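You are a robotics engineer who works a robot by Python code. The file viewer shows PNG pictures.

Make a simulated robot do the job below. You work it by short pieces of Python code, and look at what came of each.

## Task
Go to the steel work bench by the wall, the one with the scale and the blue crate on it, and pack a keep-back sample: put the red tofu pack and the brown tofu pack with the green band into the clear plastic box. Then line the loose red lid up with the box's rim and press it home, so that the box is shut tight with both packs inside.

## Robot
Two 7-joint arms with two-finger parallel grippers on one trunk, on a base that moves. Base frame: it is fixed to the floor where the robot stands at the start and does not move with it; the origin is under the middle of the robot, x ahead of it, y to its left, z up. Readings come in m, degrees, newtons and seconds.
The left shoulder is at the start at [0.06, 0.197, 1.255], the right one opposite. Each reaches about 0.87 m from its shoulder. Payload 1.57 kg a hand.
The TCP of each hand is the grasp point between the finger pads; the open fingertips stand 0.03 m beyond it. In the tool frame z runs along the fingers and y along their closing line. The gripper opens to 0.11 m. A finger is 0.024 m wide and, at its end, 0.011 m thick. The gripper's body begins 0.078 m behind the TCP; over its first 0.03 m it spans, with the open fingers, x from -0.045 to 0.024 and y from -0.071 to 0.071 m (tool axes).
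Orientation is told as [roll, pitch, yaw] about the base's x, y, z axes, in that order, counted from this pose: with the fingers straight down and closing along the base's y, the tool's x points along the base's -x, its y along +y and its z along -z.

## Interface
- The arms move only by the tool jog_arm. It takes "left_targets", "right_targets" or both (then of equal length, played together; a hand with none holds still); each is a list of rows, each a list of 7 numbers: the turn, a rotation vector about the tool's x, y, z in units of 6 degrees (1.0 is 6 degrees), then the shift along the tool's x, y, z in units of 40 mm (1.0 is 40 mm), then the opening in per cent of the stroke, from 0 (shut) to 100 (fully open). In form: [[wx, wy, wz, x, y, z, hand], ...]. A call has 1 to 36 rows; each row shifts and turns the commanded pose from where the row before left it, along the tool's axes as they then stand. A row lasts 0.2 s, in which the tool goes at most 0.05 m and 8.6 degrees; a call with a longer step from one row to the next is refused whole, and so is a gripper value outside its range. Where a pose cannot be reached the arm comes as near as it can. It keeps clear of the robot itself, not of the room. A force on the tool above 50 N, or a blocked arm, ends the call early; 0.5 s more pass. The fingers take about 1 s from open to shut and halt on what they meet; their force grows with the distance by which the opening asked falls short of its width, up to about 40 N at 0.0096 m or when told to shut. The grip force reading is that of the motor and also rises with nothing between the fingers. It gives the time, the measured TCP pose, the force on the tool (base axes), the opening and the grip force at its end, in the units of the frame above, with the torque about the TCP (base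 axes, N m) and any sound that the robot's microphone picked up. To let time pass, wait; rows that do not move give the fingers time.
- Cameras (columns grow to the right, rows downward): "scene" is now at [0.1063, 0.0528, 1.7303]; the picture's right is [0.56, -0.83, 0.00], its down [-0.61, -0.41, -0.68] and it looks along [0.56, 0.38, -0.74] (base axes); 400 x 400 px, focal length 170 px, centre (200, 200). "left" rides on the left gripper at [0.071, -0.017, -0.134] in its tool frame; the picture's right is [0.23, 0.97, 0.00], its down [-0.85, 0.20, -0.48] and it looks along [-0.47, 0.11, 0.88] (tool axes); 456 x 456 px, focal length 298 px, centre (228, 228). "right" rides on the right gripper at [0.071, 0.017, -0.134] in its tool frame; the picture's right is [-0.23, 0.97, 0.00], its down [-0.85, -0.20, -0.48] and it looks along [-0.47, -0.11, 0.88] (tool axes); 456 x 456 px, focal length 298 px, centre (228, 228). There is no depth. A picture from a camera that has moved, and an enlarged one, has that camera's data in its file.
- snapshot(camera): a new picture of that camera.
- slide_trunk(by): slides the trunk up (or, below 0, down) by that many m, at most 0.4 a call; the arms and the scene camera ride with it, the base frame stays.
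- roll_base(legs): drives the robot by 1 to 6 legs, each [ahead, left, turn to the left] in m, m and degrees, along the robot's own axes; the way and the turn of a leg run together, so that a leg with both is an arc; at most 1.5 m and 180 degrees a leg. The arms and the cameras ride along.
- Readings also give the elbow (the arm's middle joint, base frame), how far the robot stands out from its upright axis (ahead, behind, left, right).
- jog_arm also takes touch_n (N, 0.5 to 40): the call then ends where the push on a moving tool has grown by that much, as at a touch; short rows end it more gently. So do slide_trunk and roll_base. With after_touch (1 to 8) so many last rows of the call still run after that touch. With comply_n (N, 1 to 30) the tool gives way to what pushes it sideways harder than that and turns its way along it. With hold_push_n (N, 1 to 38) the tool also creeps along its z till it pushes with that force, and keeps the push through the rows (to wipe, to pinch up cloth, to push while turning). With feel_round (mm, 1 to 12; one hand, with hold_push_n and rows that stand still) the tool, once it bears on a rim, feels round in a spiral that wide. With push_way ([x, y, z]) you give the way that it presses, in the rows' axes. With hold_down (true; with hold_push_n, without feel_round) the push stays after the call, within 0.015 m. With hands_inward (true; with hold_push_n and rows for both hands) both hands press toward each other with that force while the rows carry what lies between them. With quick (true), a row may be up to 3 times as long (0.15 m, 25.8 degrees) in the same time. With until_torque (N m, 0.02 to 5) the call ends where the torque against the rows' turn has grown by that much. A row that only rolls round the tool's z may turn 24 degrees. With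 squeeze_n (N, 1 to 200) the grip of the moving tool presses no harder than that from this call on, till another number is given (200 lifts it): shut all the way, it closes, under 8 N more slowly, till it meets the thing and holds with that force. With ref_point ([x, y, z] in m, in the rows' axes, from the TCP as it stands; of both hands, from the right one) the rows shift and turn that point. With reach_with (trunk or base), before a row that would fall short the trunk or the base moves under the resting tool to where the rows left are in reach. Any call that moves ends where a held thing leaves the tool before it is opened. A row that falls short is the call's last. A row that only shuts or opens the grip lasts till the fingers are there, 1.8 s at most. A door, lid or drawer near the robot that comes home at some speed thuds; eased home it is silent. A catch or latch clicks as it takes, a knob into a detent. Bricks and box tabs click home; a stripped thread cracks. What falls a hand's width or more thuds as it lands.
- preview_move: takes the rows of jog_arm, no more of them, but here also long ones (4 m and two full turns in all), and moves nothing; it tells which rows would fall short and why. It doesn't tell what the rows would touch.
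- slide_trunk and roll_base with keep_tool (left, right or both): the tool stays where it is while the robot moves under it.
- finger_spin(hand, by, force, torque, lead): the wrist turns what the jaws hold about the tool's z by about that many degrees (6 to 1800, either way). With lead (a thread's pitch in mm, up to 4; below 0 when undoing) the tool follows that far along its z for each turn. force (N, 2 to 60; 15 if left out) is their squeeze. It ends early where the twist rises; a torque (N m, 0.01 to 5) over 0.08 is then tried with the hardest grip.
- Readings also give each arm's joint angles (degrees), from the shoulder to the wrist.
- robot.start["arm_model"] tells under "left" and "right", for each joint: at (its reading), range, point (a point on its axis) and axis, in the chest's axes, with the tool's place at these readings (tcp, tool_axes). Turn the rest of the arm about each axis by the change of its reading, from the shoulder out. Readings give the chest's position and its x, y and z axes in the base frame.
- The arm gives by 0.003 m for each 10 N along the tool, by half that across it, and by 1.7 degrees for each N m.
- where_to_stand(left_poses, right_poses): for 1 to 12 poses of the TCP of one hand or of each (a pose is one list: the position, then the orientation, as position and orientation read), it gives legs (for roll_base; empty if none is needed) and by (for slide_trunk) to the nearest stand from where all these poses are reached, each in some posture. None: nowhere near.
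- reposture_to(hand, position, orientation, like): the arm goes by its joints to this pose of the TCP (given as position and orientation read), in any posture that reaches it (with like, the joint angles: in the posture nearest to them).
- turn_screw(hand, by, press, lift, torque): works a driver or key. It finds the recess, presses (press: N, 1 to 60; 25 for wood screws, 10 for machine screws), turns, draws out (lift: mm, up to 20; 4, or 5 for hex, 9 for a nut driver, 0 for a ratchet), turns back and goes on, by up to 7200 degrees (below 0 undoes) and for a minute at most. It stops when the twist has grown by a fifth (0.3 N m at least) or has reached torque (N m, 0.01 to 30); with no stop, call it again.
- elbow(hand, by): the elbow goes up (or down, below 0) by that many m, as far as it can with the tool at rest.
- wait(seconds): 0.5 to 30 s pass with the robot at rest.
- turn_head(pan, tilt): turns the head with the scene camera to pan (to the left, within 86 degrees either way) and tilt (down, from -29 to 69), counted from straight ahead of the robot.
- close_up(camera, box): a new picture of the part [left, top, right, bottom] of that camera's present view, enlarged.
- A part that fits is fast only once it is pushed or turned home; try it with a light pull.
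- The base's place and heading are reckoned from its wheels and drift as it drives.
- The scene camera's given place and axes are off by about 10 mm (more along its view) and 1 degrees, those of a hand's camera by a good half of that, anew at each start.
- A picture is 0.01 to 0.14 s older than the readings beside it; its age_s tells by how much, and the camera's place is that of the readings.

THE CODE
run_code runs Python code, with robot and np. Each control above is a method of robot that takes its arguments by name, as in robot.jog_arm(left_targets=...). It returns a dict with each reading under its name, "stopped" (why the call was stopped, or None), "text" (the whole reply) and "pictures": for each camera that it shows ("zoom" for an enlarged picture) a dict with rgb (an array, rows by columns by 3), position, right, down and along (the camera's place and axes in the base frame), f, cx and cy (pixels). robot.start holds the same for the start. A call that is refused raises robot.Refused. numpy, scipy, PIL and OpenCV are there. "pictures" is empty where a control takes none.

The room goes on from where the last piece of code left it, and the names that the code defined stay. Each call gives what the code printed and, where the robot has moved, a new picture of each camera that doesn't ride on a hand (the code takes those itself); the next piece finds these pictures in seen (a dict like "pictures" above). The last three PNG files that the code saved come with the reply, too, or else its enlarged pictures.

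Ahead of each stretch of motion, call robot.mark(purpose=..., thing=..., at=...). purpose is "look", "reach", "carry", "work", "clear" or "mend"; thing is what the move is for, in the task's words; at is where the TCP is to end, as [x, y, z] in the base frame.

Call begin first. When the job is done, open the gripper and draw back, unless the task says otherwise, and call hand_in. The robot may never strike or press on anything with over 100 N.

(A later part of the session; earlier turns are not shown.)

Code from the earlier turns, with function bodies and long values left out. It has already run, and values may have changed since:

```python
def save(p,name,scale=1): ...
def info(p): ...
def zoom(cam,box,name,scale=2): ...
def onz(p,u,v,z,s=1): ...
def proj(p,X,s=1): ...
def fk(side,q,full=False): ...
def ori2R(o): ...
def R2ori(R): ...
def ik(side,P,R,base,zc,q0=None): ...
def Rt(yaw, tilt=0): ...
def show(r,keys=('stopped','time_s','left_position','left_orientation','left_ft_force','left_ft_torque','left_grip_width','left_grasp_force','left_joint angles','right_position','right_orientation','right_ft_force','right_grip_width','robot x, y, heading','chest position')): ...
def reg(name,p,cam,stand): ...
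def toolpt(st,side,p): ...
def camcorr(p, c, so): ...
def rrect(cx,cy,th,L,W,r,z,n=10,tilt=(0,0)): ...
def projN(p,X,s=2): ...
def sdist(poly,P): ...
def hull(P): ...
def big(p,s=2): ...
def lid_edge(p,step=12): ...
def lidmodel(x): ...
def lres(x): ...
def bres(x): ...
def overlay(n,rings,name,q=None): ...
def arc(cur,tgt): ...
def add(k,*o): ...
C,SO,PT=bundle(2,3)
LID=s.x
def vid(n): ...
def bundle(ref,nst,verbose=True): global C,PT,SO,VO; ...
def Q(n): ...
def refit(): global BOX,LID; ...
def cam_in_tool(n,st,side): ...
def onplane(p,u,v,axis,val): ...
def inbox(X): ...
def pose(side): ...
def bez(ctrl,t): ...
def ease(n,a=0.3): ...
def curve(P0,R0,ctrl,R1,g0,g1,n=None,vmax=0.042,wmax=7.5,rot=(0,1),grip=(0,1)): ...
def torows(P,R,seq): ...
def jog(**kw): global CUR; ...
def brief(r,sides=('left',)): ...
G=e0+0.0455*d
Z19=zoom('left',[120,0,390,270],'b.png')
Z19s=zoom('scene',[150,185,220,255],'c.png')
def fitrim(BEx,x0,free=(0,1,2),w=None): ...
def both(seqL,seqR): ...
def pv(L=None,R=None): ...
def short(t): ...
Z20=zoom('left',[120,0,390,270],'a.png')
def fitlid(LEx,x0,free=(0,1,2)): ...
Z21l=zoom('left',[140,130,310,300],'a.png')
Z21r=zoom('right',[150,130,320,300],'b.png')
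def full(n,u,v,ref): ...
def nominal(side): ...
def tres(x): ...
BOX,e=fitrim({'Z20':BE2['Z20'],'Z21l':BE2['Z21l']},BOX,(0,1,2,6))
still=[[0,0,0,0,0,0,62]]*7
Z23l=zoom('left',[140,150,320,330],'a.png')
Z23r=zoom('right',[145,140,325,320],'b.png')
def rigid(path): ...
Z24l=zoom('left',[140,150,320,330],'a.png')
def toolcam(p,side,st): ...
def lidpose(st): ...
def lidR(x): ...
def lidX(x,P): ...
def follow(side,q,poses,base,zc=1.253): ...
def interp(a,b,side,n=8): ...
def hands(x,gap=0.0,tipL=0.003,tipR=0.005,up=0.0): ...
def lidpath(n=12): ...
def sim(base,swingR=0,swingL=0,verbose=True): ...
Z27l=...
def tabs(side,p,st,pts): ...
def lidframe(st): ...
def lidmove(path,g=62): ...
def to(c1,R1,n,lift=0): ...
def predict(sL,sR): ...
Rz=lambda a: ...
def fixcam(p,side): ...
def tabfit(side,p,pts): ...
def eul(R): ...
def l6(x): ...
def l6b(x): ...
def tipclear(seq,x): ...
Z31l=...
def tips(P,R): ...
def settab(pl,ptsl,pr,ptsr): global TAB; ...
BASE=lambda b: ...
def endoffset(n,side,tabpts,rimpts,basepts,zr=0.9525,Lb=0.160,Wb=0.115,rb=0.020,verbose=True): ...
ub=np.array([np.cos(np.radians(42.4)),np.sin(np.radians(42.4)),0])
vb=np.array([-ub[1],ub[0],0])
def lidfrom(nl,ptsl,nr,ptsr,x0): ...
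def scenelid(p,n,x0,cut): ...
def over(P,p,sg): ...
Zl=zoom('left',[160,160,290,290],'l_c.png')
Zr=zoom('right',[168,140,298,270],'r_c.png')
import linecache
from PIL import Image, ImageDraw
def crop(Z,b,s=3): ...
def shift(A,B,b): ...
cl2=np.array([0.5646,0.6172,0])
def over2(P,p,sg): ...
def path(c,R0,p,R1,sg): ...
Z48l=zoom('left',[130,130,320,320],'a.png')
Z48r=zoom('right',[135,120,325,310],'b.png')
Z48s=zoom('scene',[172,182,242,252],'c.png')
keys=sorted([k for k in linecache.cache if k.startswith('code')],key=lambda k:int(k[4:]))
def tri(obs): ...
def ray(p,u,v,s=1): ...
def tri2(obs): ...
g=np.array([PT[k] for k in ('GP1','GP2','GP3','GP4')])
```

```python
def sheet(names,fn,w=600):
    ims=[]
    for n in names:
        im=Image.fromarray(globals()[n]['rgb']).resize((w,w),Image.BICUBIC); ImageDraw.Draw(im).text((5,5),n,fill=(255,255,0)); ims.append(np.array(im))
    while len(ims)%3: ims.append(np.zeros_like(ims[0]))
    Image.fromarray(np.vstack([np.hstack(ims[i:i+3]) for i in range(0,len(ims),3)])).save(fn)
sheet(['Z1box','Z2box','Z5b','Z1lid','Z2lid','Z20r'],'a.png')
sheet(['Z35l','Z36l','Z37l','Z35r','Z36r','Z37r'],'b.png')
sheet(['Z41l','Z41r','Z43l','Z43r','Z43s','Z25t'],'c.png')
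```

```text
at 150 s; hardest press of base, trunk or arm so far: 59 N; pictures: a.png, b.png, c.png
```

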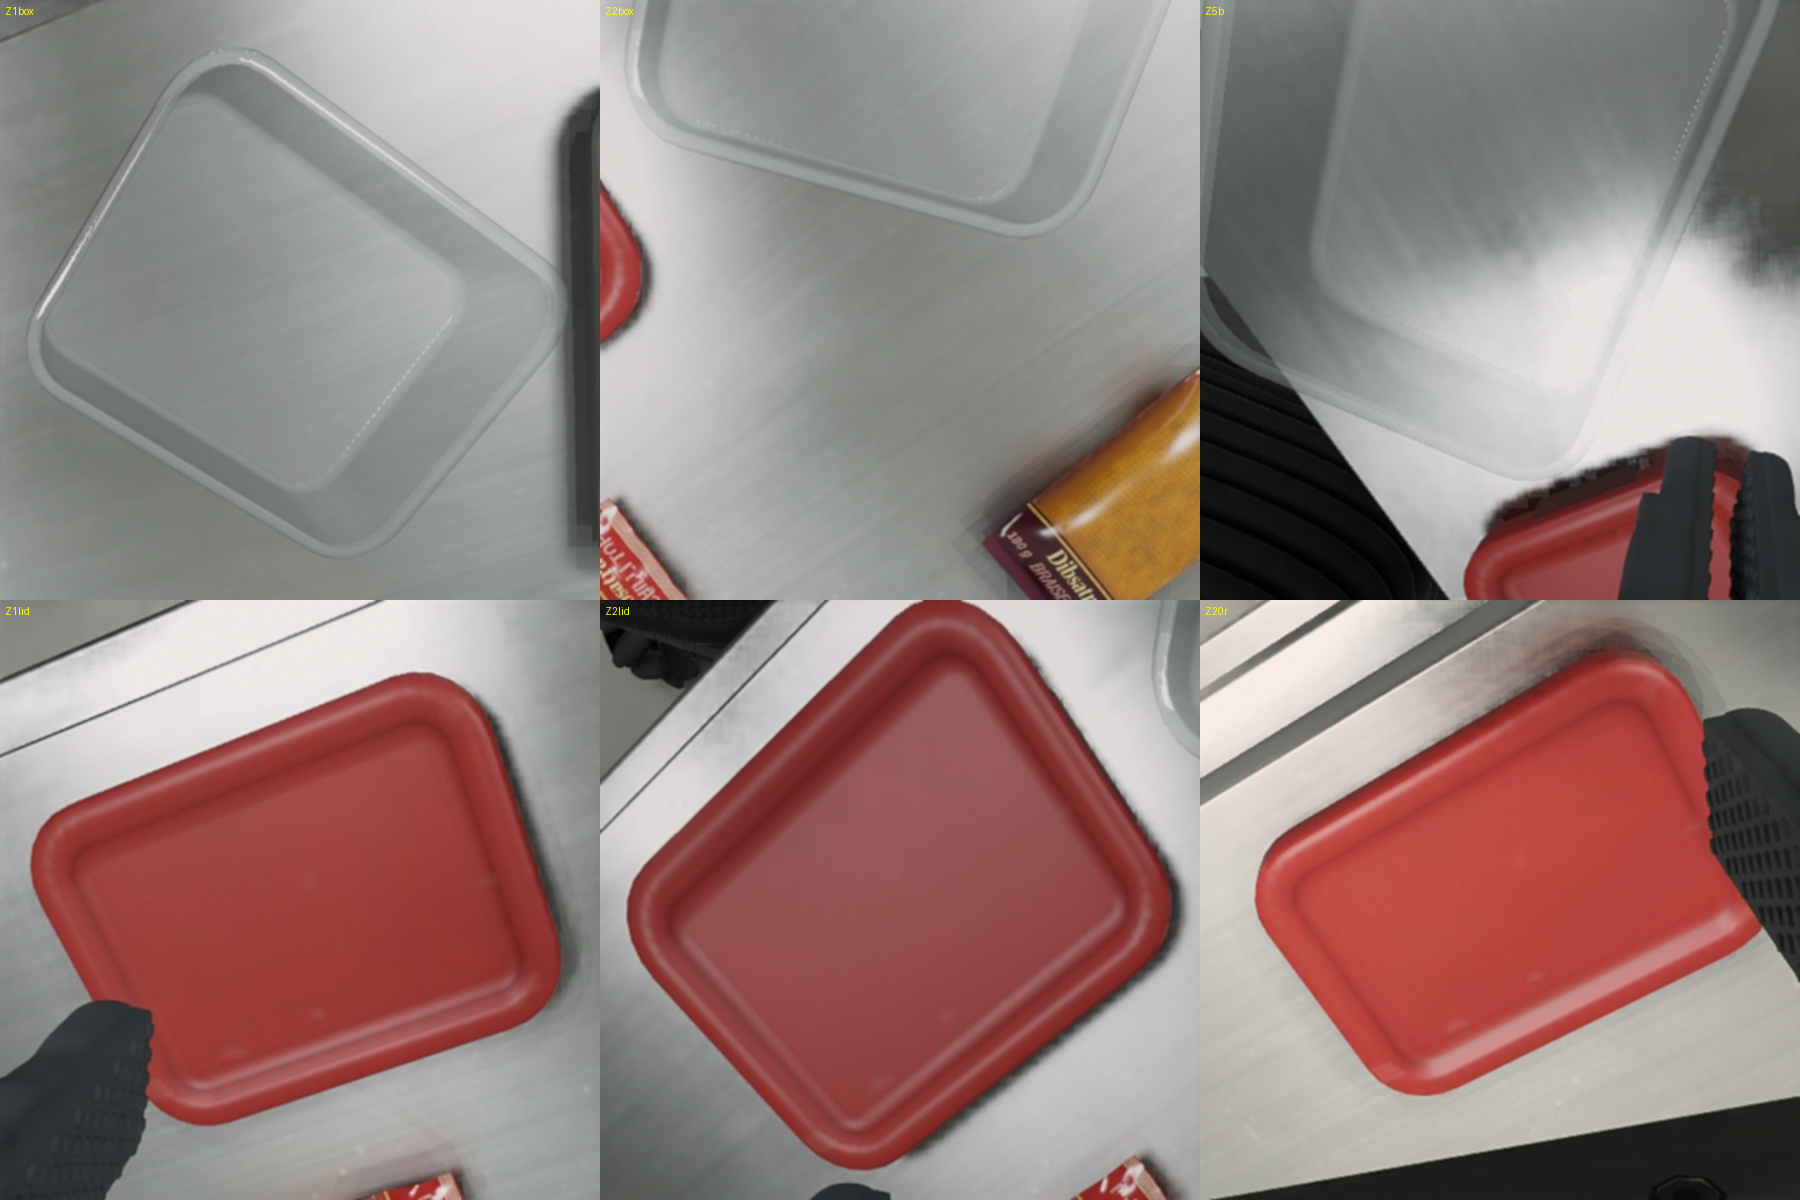

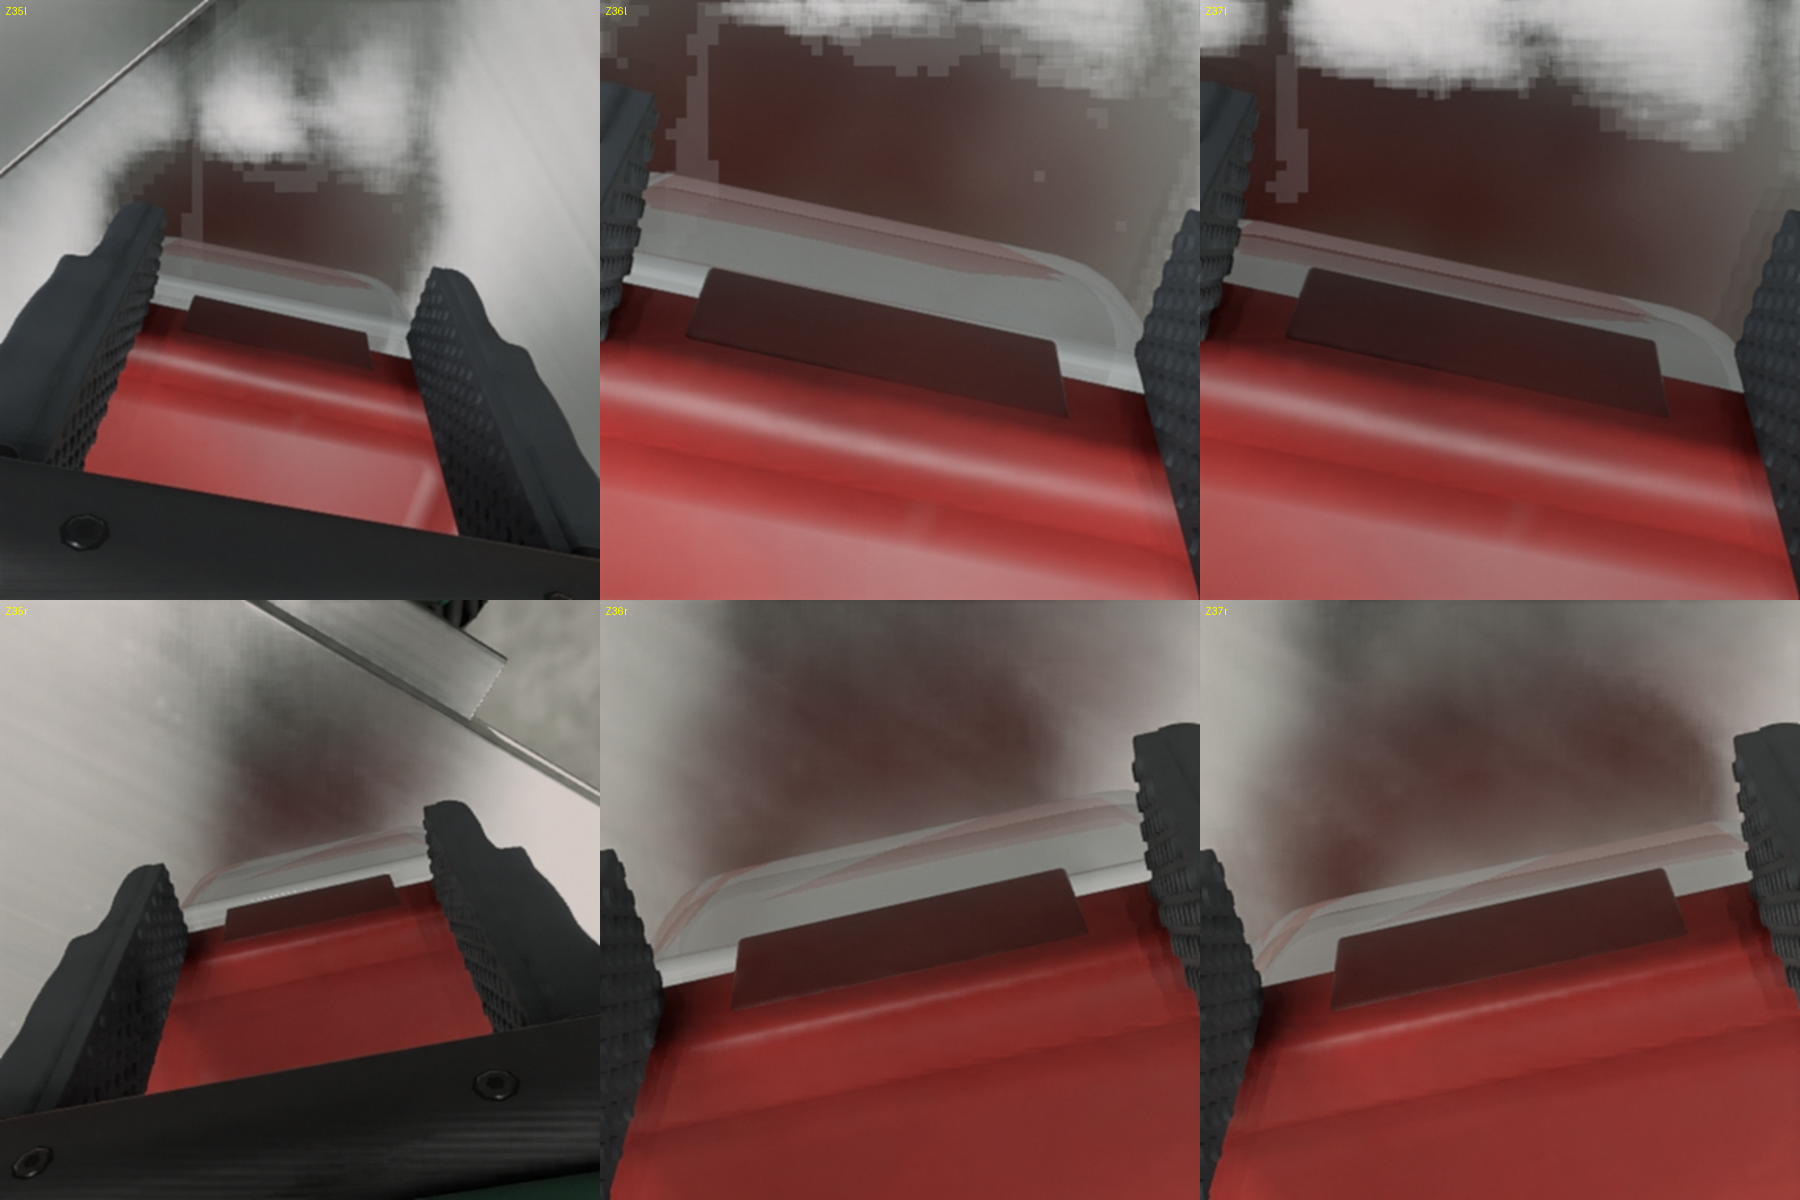

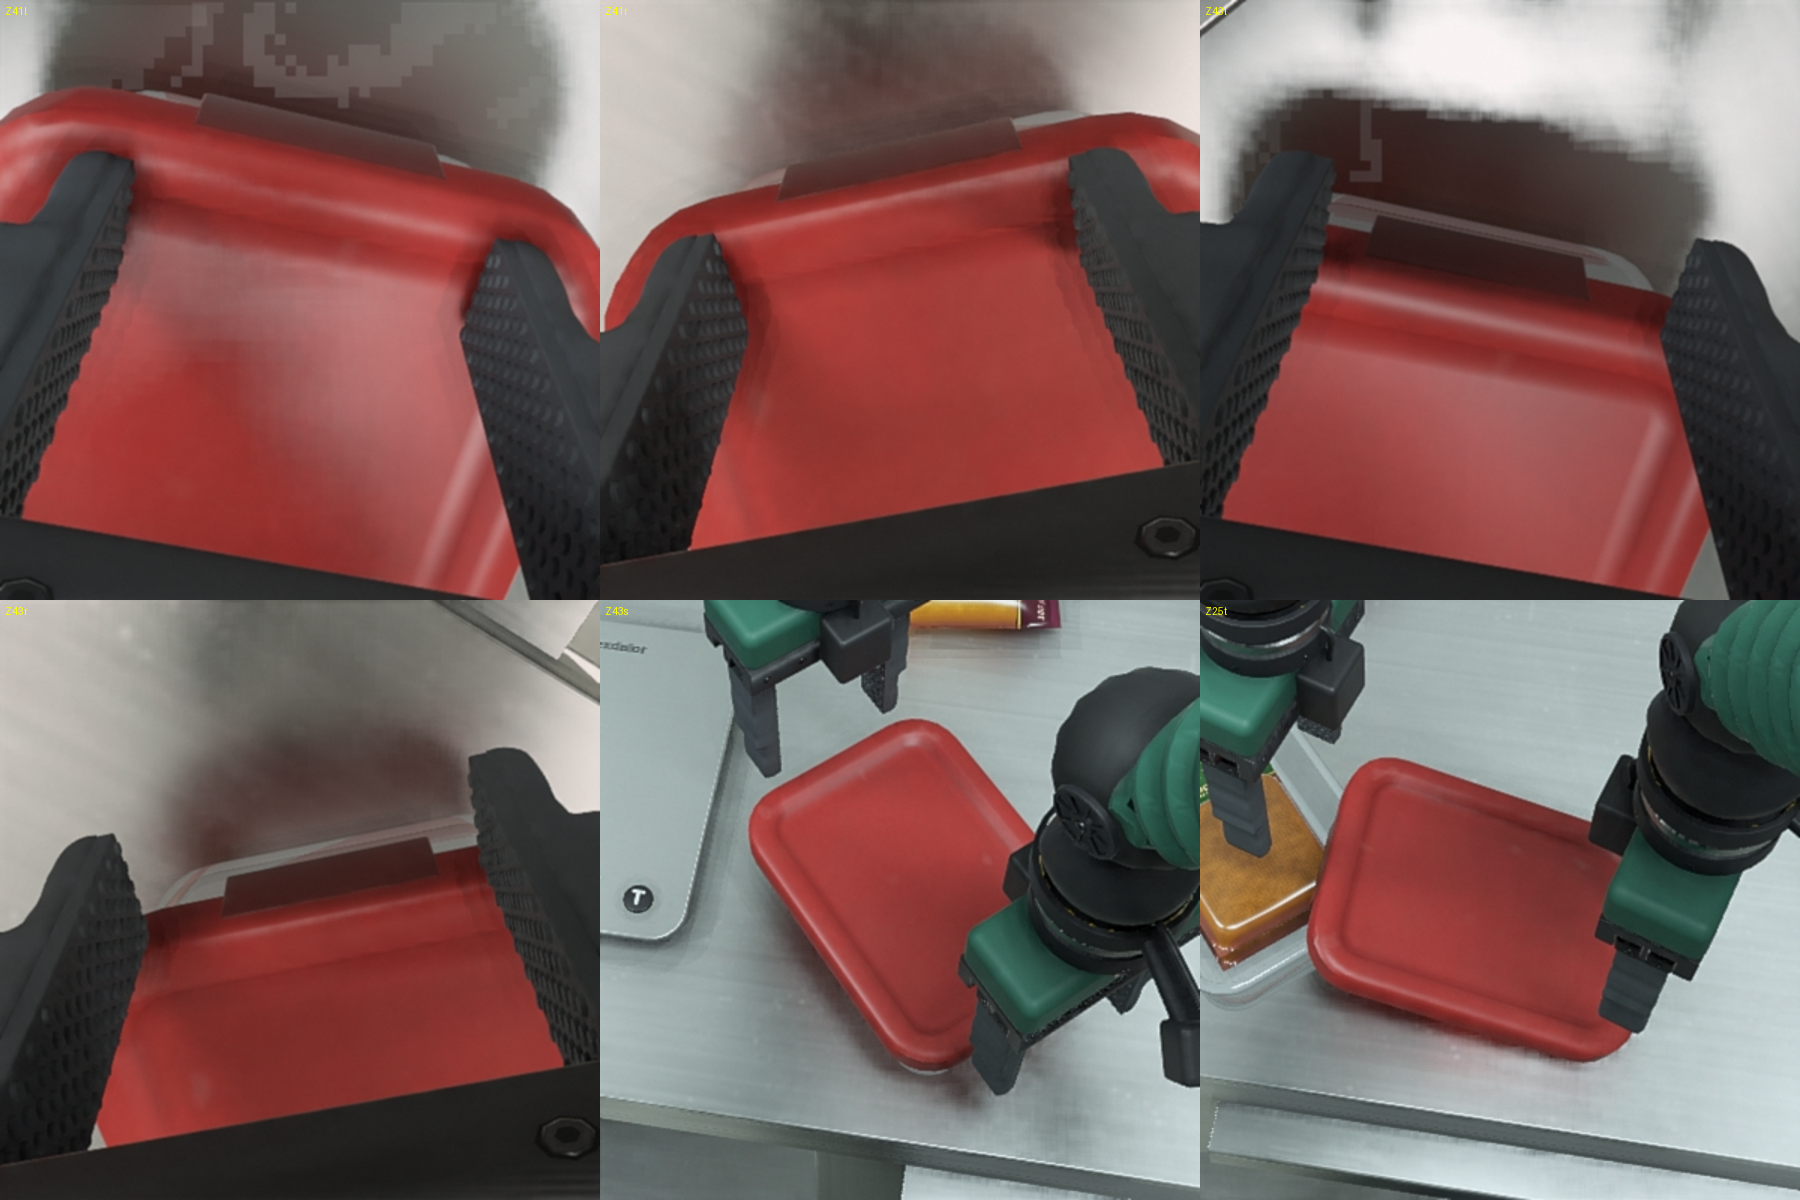

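```python
reg('Z48l',Z48l,'left',4); reg('Z48r',Z48r,'right',4); reg('Z48s',Z48s,'scene',4); reg('Zlc',Zl,'left',4); reg('Zrc',Zr,'right',4)
A={'tabBL':[(321,136),(174,401)],'tabBR':[(663,211),(697,505)],'tabTL':[(305,181),(143,514)],'tabTR':[(679,262),(722,627)],'skL':[(313,156),(158,451)],'skR':[(671,238),(709,561)]}
for k,(a,b) in A.items():
    x,e=tri2([('Z48l',*a),('Zlc',*b)]); print(k,x,e,round(float((x-cl2)@ub),4),round(float((x-cl2)@vb),4))
B={'tabBL':[(271,225),(208,580)],'tabBR':[(609,152),(735,476)],'tabTL':[(256,274),(186,696)],'tabTR':[(620,193),(766,583)]}
for k,(a,b) in B.items():
    x,e=tri2([('Z48r',*a),('Zrc',*b)]); print(k,x,e,round(float((x-cl2)@ub),4),round(float((x-cl2)@vb),4))
print(LID)
Image.fromarray(np.hstack([big(Z21l),big(Z23l)])).save('a.png')
Image.fromarray(np.hstack([big(Z21r),big(Z23r)])).save('b.png')
Image.fromarray(np.hstack([big(Z27l),big(Z31l)])).save('c.png')
```

```text
tabBL [0.6199 0.6987 0.9407] [0.0004, 0.0004] 0.0958 0.0229
tabBR [0.6523 0.6636 0.9409] [0.0003, 0.0003] 0.0961 -0.0249
tabTL [0.6206 0.6991 0.9628] [0.0005, 0.0005] 0.0966 0.0227
tabTR [0.6527 0.6647 0.9634] [0.0006, 0.0006] 0.0971 -0.0243
skL [0.6201 0.699  0.9512] [0.0004, 0.0004] 0.0961 0.023
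skR [0.652  0.6629 0.9497] [0.0004, 0.0004] 0.0954 -0.0252
tabBL [0.5113 0.5358 0.9364] [0.0002, 0.0002] -0.0942 -0.0242
tabBR [0.4782 0.5727 0.9362] [0.0001, 0.0001] -0.0938 0.0254
tabTL [0.5112 0.5359 0.9575] [0.0001, 0.0001] -0.0943 -0.024
tabTR [0.4779 0.5718 0.9586] [0.0003, 0.0003] -0.0946 0.0249
[ 0.5328  0.398  90.6     0.1881  0.1379  0.0296  0.9038  0.9237 -0.0026
  0.0085]
at 150 s; hardest press of base, trunk or arm so far: 59 N; pictures: a.png, b.png, c.png
```

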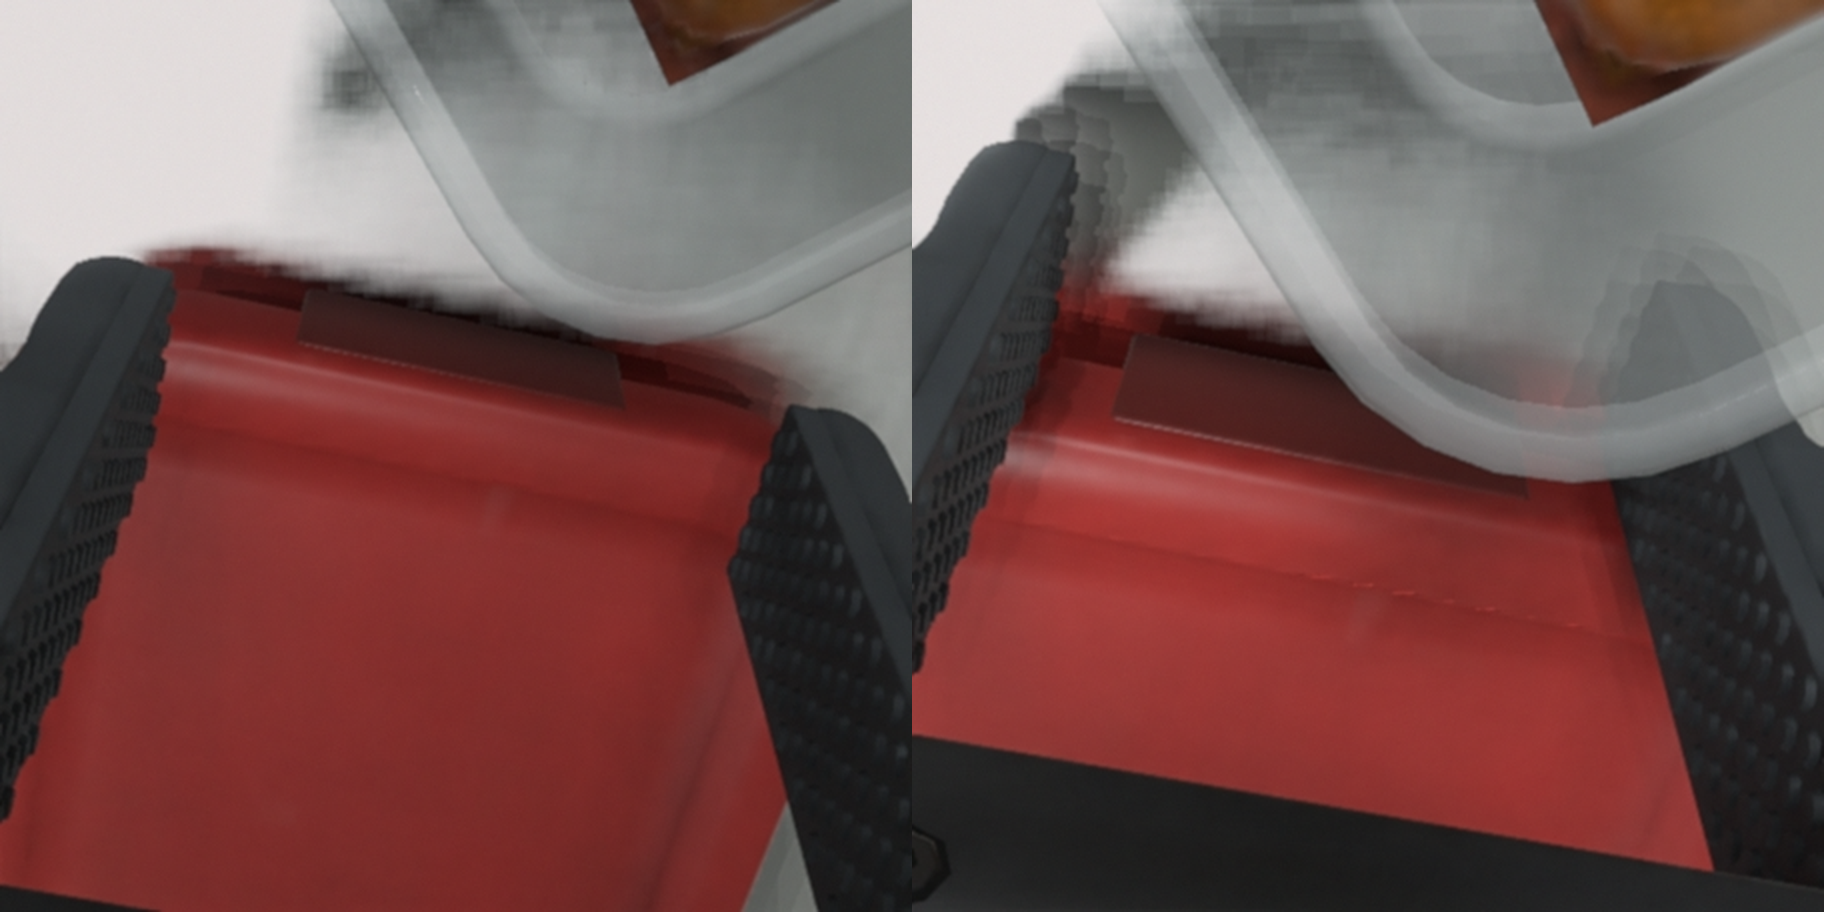

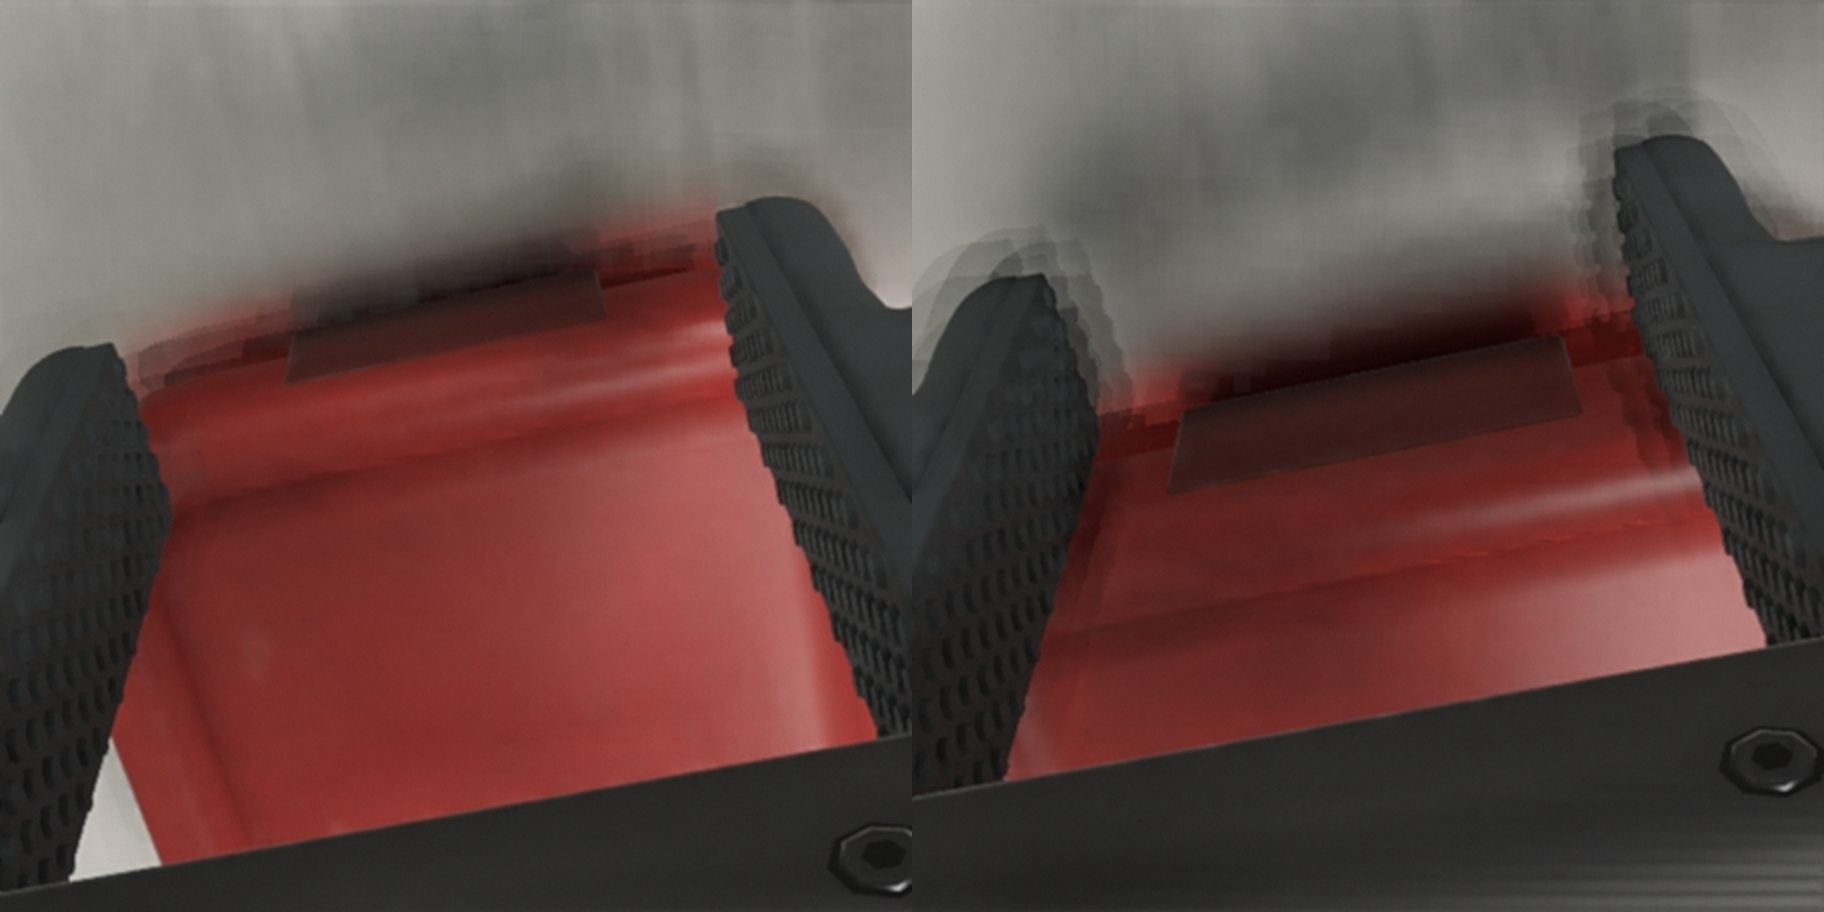

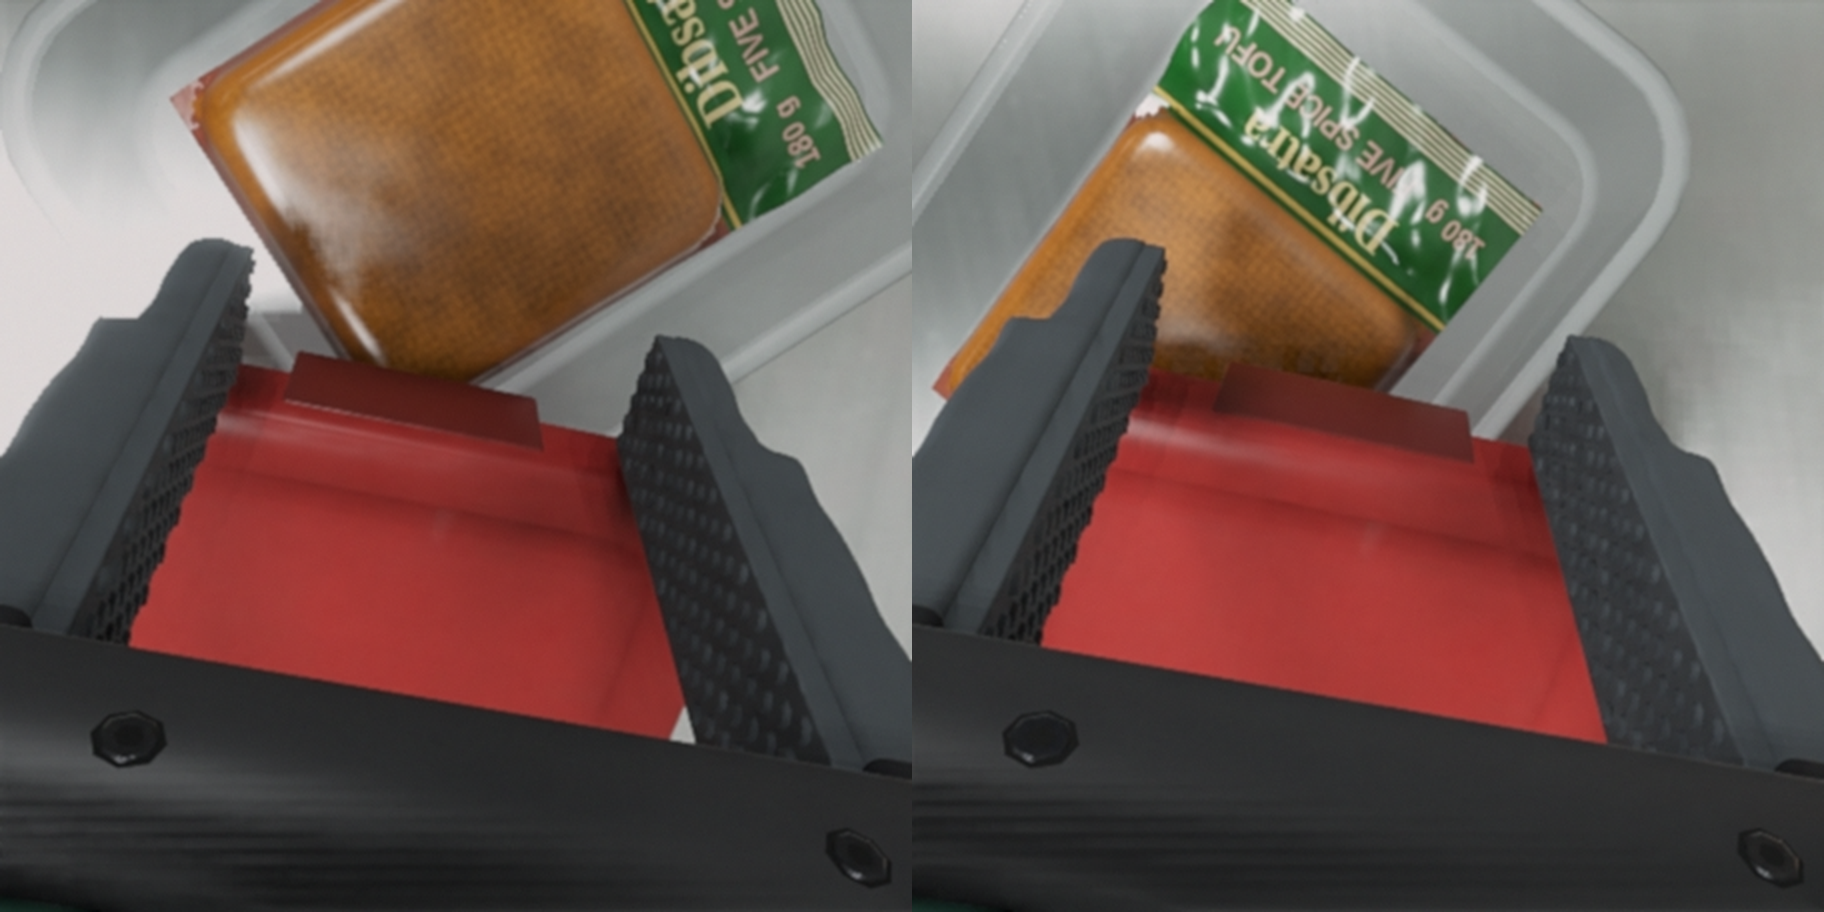

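```python
robot.mark(purpose='work',thing='red lid',at=[0.508,0.5647,0.997])
r=jog(left_targets=still[:1]*5,right_targets=still[:1]*5,hold_push_n=7); brief(r,('left','right')); ST49=r
if r['stopped'] is None:
    r=jog(left_targets=still[:1]*9,right_targets=still[:1]*9,hold_push_n=30); brief(r,('left','right')); ST50=r
Z50l=zoom('left',[130,130,320,320],'a.png')
Z50r=zoom('right',[135,120,325,310],'b.png')
Z50s=zoom('scene',[172,182,242,252],'c.png')
```

```text
t 151.0 stopped None
left [0.621, 0.6689, 0.9973] [0.0, -0.4, -137.8] F [-1.9, -0.3, 6.1] T [0.03, -0.07, 0.01] w 0.0685 gf 0.1 q [30.0, 43.0, 31.6, 107.0, -33.5, 39.7, -98.3]
right [0.5075, 0.5648, 0.9975] [-0.1, -0.2, 42.2] F [3.1, -1.1, 9.1] T [0.04, 0.1, 0.02] w 0.068 gf 0.2 q [-15.6, 47.5, 33.5, 99.2, -35.8, 44.1, 6.5]
chest [0.0887, 0.597, 1.2533] ['left_mean force: [-0.41, -0.23, 3.18]', 'right_mean force: [1.32, -0.41, 3.03]', "left joints allow a turn about the tool's z of: [100.0, -330.0]", "right joints allow a turn about the tool's z of: [70.0, -200.0]", 'hardest press of base, trunk or arm so far: 59 N', 'stops so far: 1']
t 153.1 stopped None
left [0.6205, 0.6686, 0.997] [0.0, 0.4, -137.9] F [1.7, 0.5, 31.4] T [0.35, 0.0, -0.07] w 0.0685 gf 0.1 q [29.1, 43.6, 30.9, 106.3, -34.2, 39.6, -97.9]
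right [0.5061, 0.5645, 0.997] [-0.1, -0.6, 42.1] F [4.1, -0.1, 29.5] T [0.05, 0.32, -0.04] w 0.068 gf 0.1 q [-15.6, 48.1, 33.4, 98.5, -35.7, 44.0, 6.2]
chest [0.0847, 0.5976, 1.2536] ['left_mean force: [0.78, 0.76, 26.62]', 'right_mean force: [4.05, -0.99, 26.93]', "left joints allow a turn about the tool's z of: [100.0, -330.0]", "right joints allow a turn about the tool's z of: [60.0, -200.0]", 'hardest press of base, trunk or arm so far: 59 N', 'stops so far: 1']
at 153 s; hardest press of base, trunk or arm so far: 59 N; pictures: scene, a.png, b.png, c.png
```

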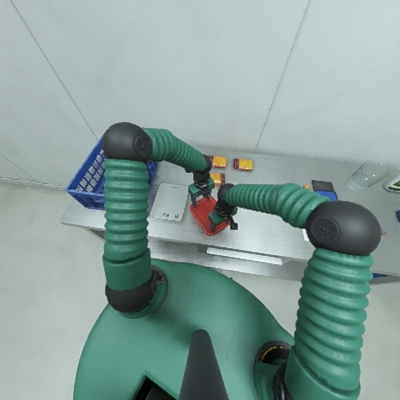

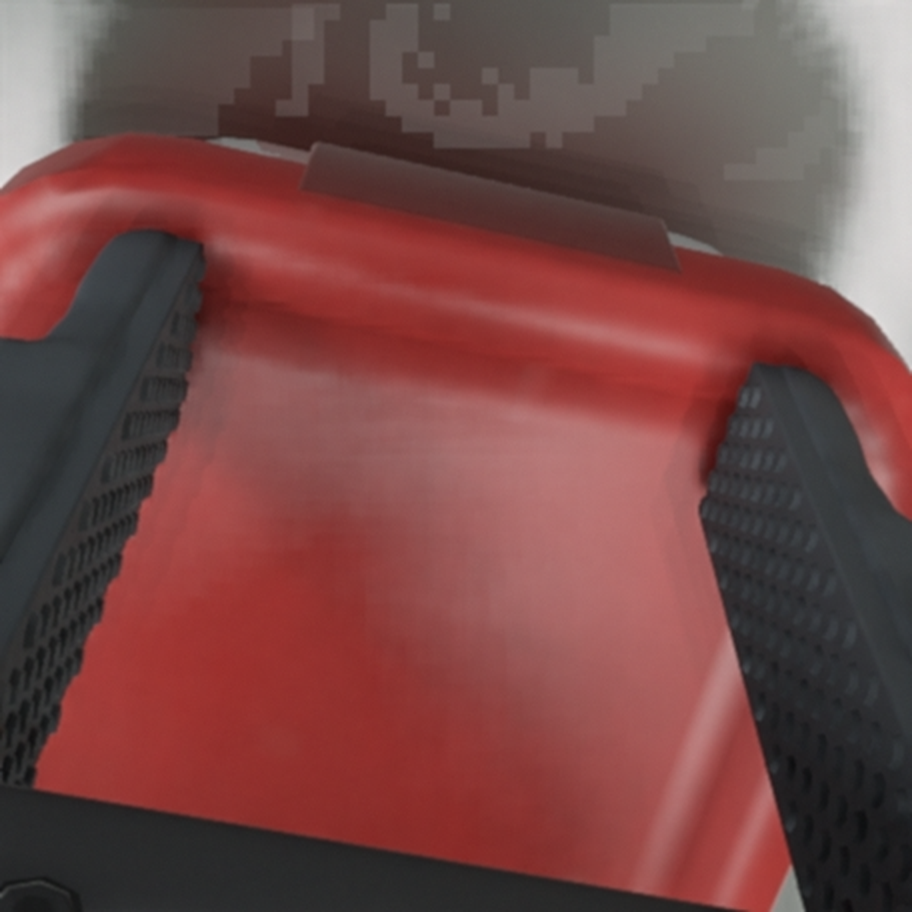

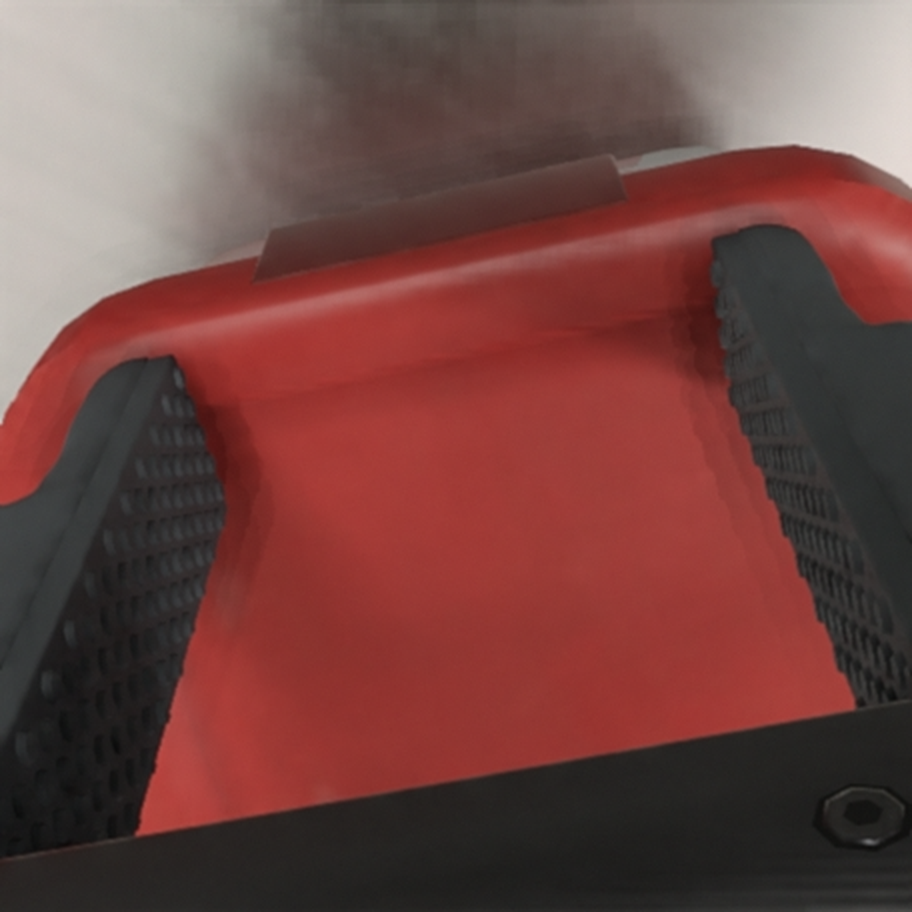

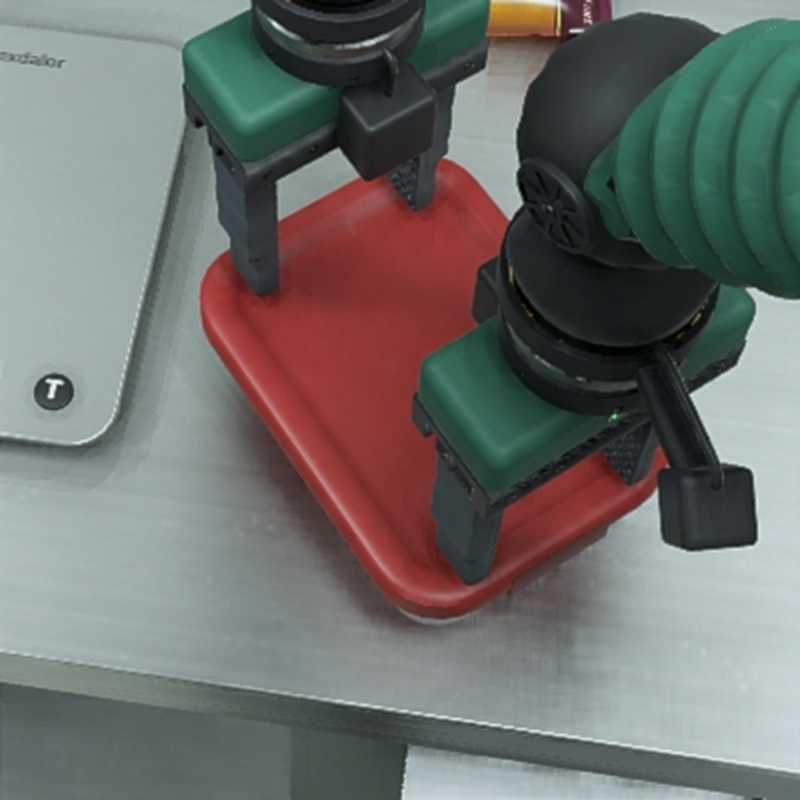

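```python
PL,R_L=pose('left'); PR,R_R=pose('right')
cL=PL-[0,0,0.011]; cR=PR-[0,0,0.011]
tL=PL+0.035*ub+[0,0,0.15]; tR=PR-0.085*vb-0.015*ub+[0,0,0.15]
sL=curve(cL,R_L,[PL+[0,0,0.05],PL+[0,0,0.10],tL],R_L,62,100,n=10,grip=(0.25,0.9))
sR=curve(cR,R_R,[PR+[0,0,0.05],PR+[0,0,0.10],tR],R_R,62,100,n=10,grip=(0.25,0.9))
kw=dict(left_targets=torows(cL,R_L,sL),right_targets=torows(cR,R_R,sR))
t=robot.preview_move(**kw)['text']; print(t)
try: predict(sL,sR)
except Exception as e: print(e)
if t.startswith('every'):
    robot.mark(purpose='clear',thing='red lid',at=tR.tolist())
    r=jog(**kw); brief(r,('left','right')); ST51=r
    print('heard',r.get('heard'))
    Z51s=zoom('scene',[165,175,245,255],'a.png')
    L51=robot.snapshot(camera='left')['pictures']['left']; R51=robot.snapshot(camera='right')['pictures']['right']
    Image.fromarray(np.hstack([big(L51),big(R51)])).save('b.png')
    Z51w=zoom('scene',[55,110,345,300],'c.png',3)
```

```text
every row is in reach
left min q1 29.0 end [  39.   31.   40.   95.  -23.   62. -111.]
right min q1 -16.0 end [ -2.  37.  41.  86. -26.  66. -12.]
t 156.0 stopped None
left [0.65, 0.6931, 1.1436] [-0.2, -0.7, -137.5] F [-0.2, -0.2, -1.3] T [0.04, -0.01, 0.03] w 0.1096 gf 0.1 q [39.1, 30.9, 40.4, 95.8, -21.7, 61.9, -111.5]
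right [0.5542, 0.4901, 1.1454] [-0.1, -0.4, 42.1] F [-0.9, 0.6, -0.4] T [0.01, 0.02, 0.0] w 0.1088 gf 0.0 q [-2.3, 35.9, 40.3, 87.9, -24.6, 64.9, -12.7]
chest [0.0893, 0.5988, 1.2527] ["left joints allow a turn about the tool's z of: [90.0, -320.0]", "right joints allow a turn about the tool's z of: [180.0, -180.0]", 'hardest press of base, trunk or arm so far: 59 N', 'stops so far: 1']
heard None
at 156 s; hardest press of base, trunk or arm so far: 59 N; pictures: scene, a.png, b.png, c.png
```

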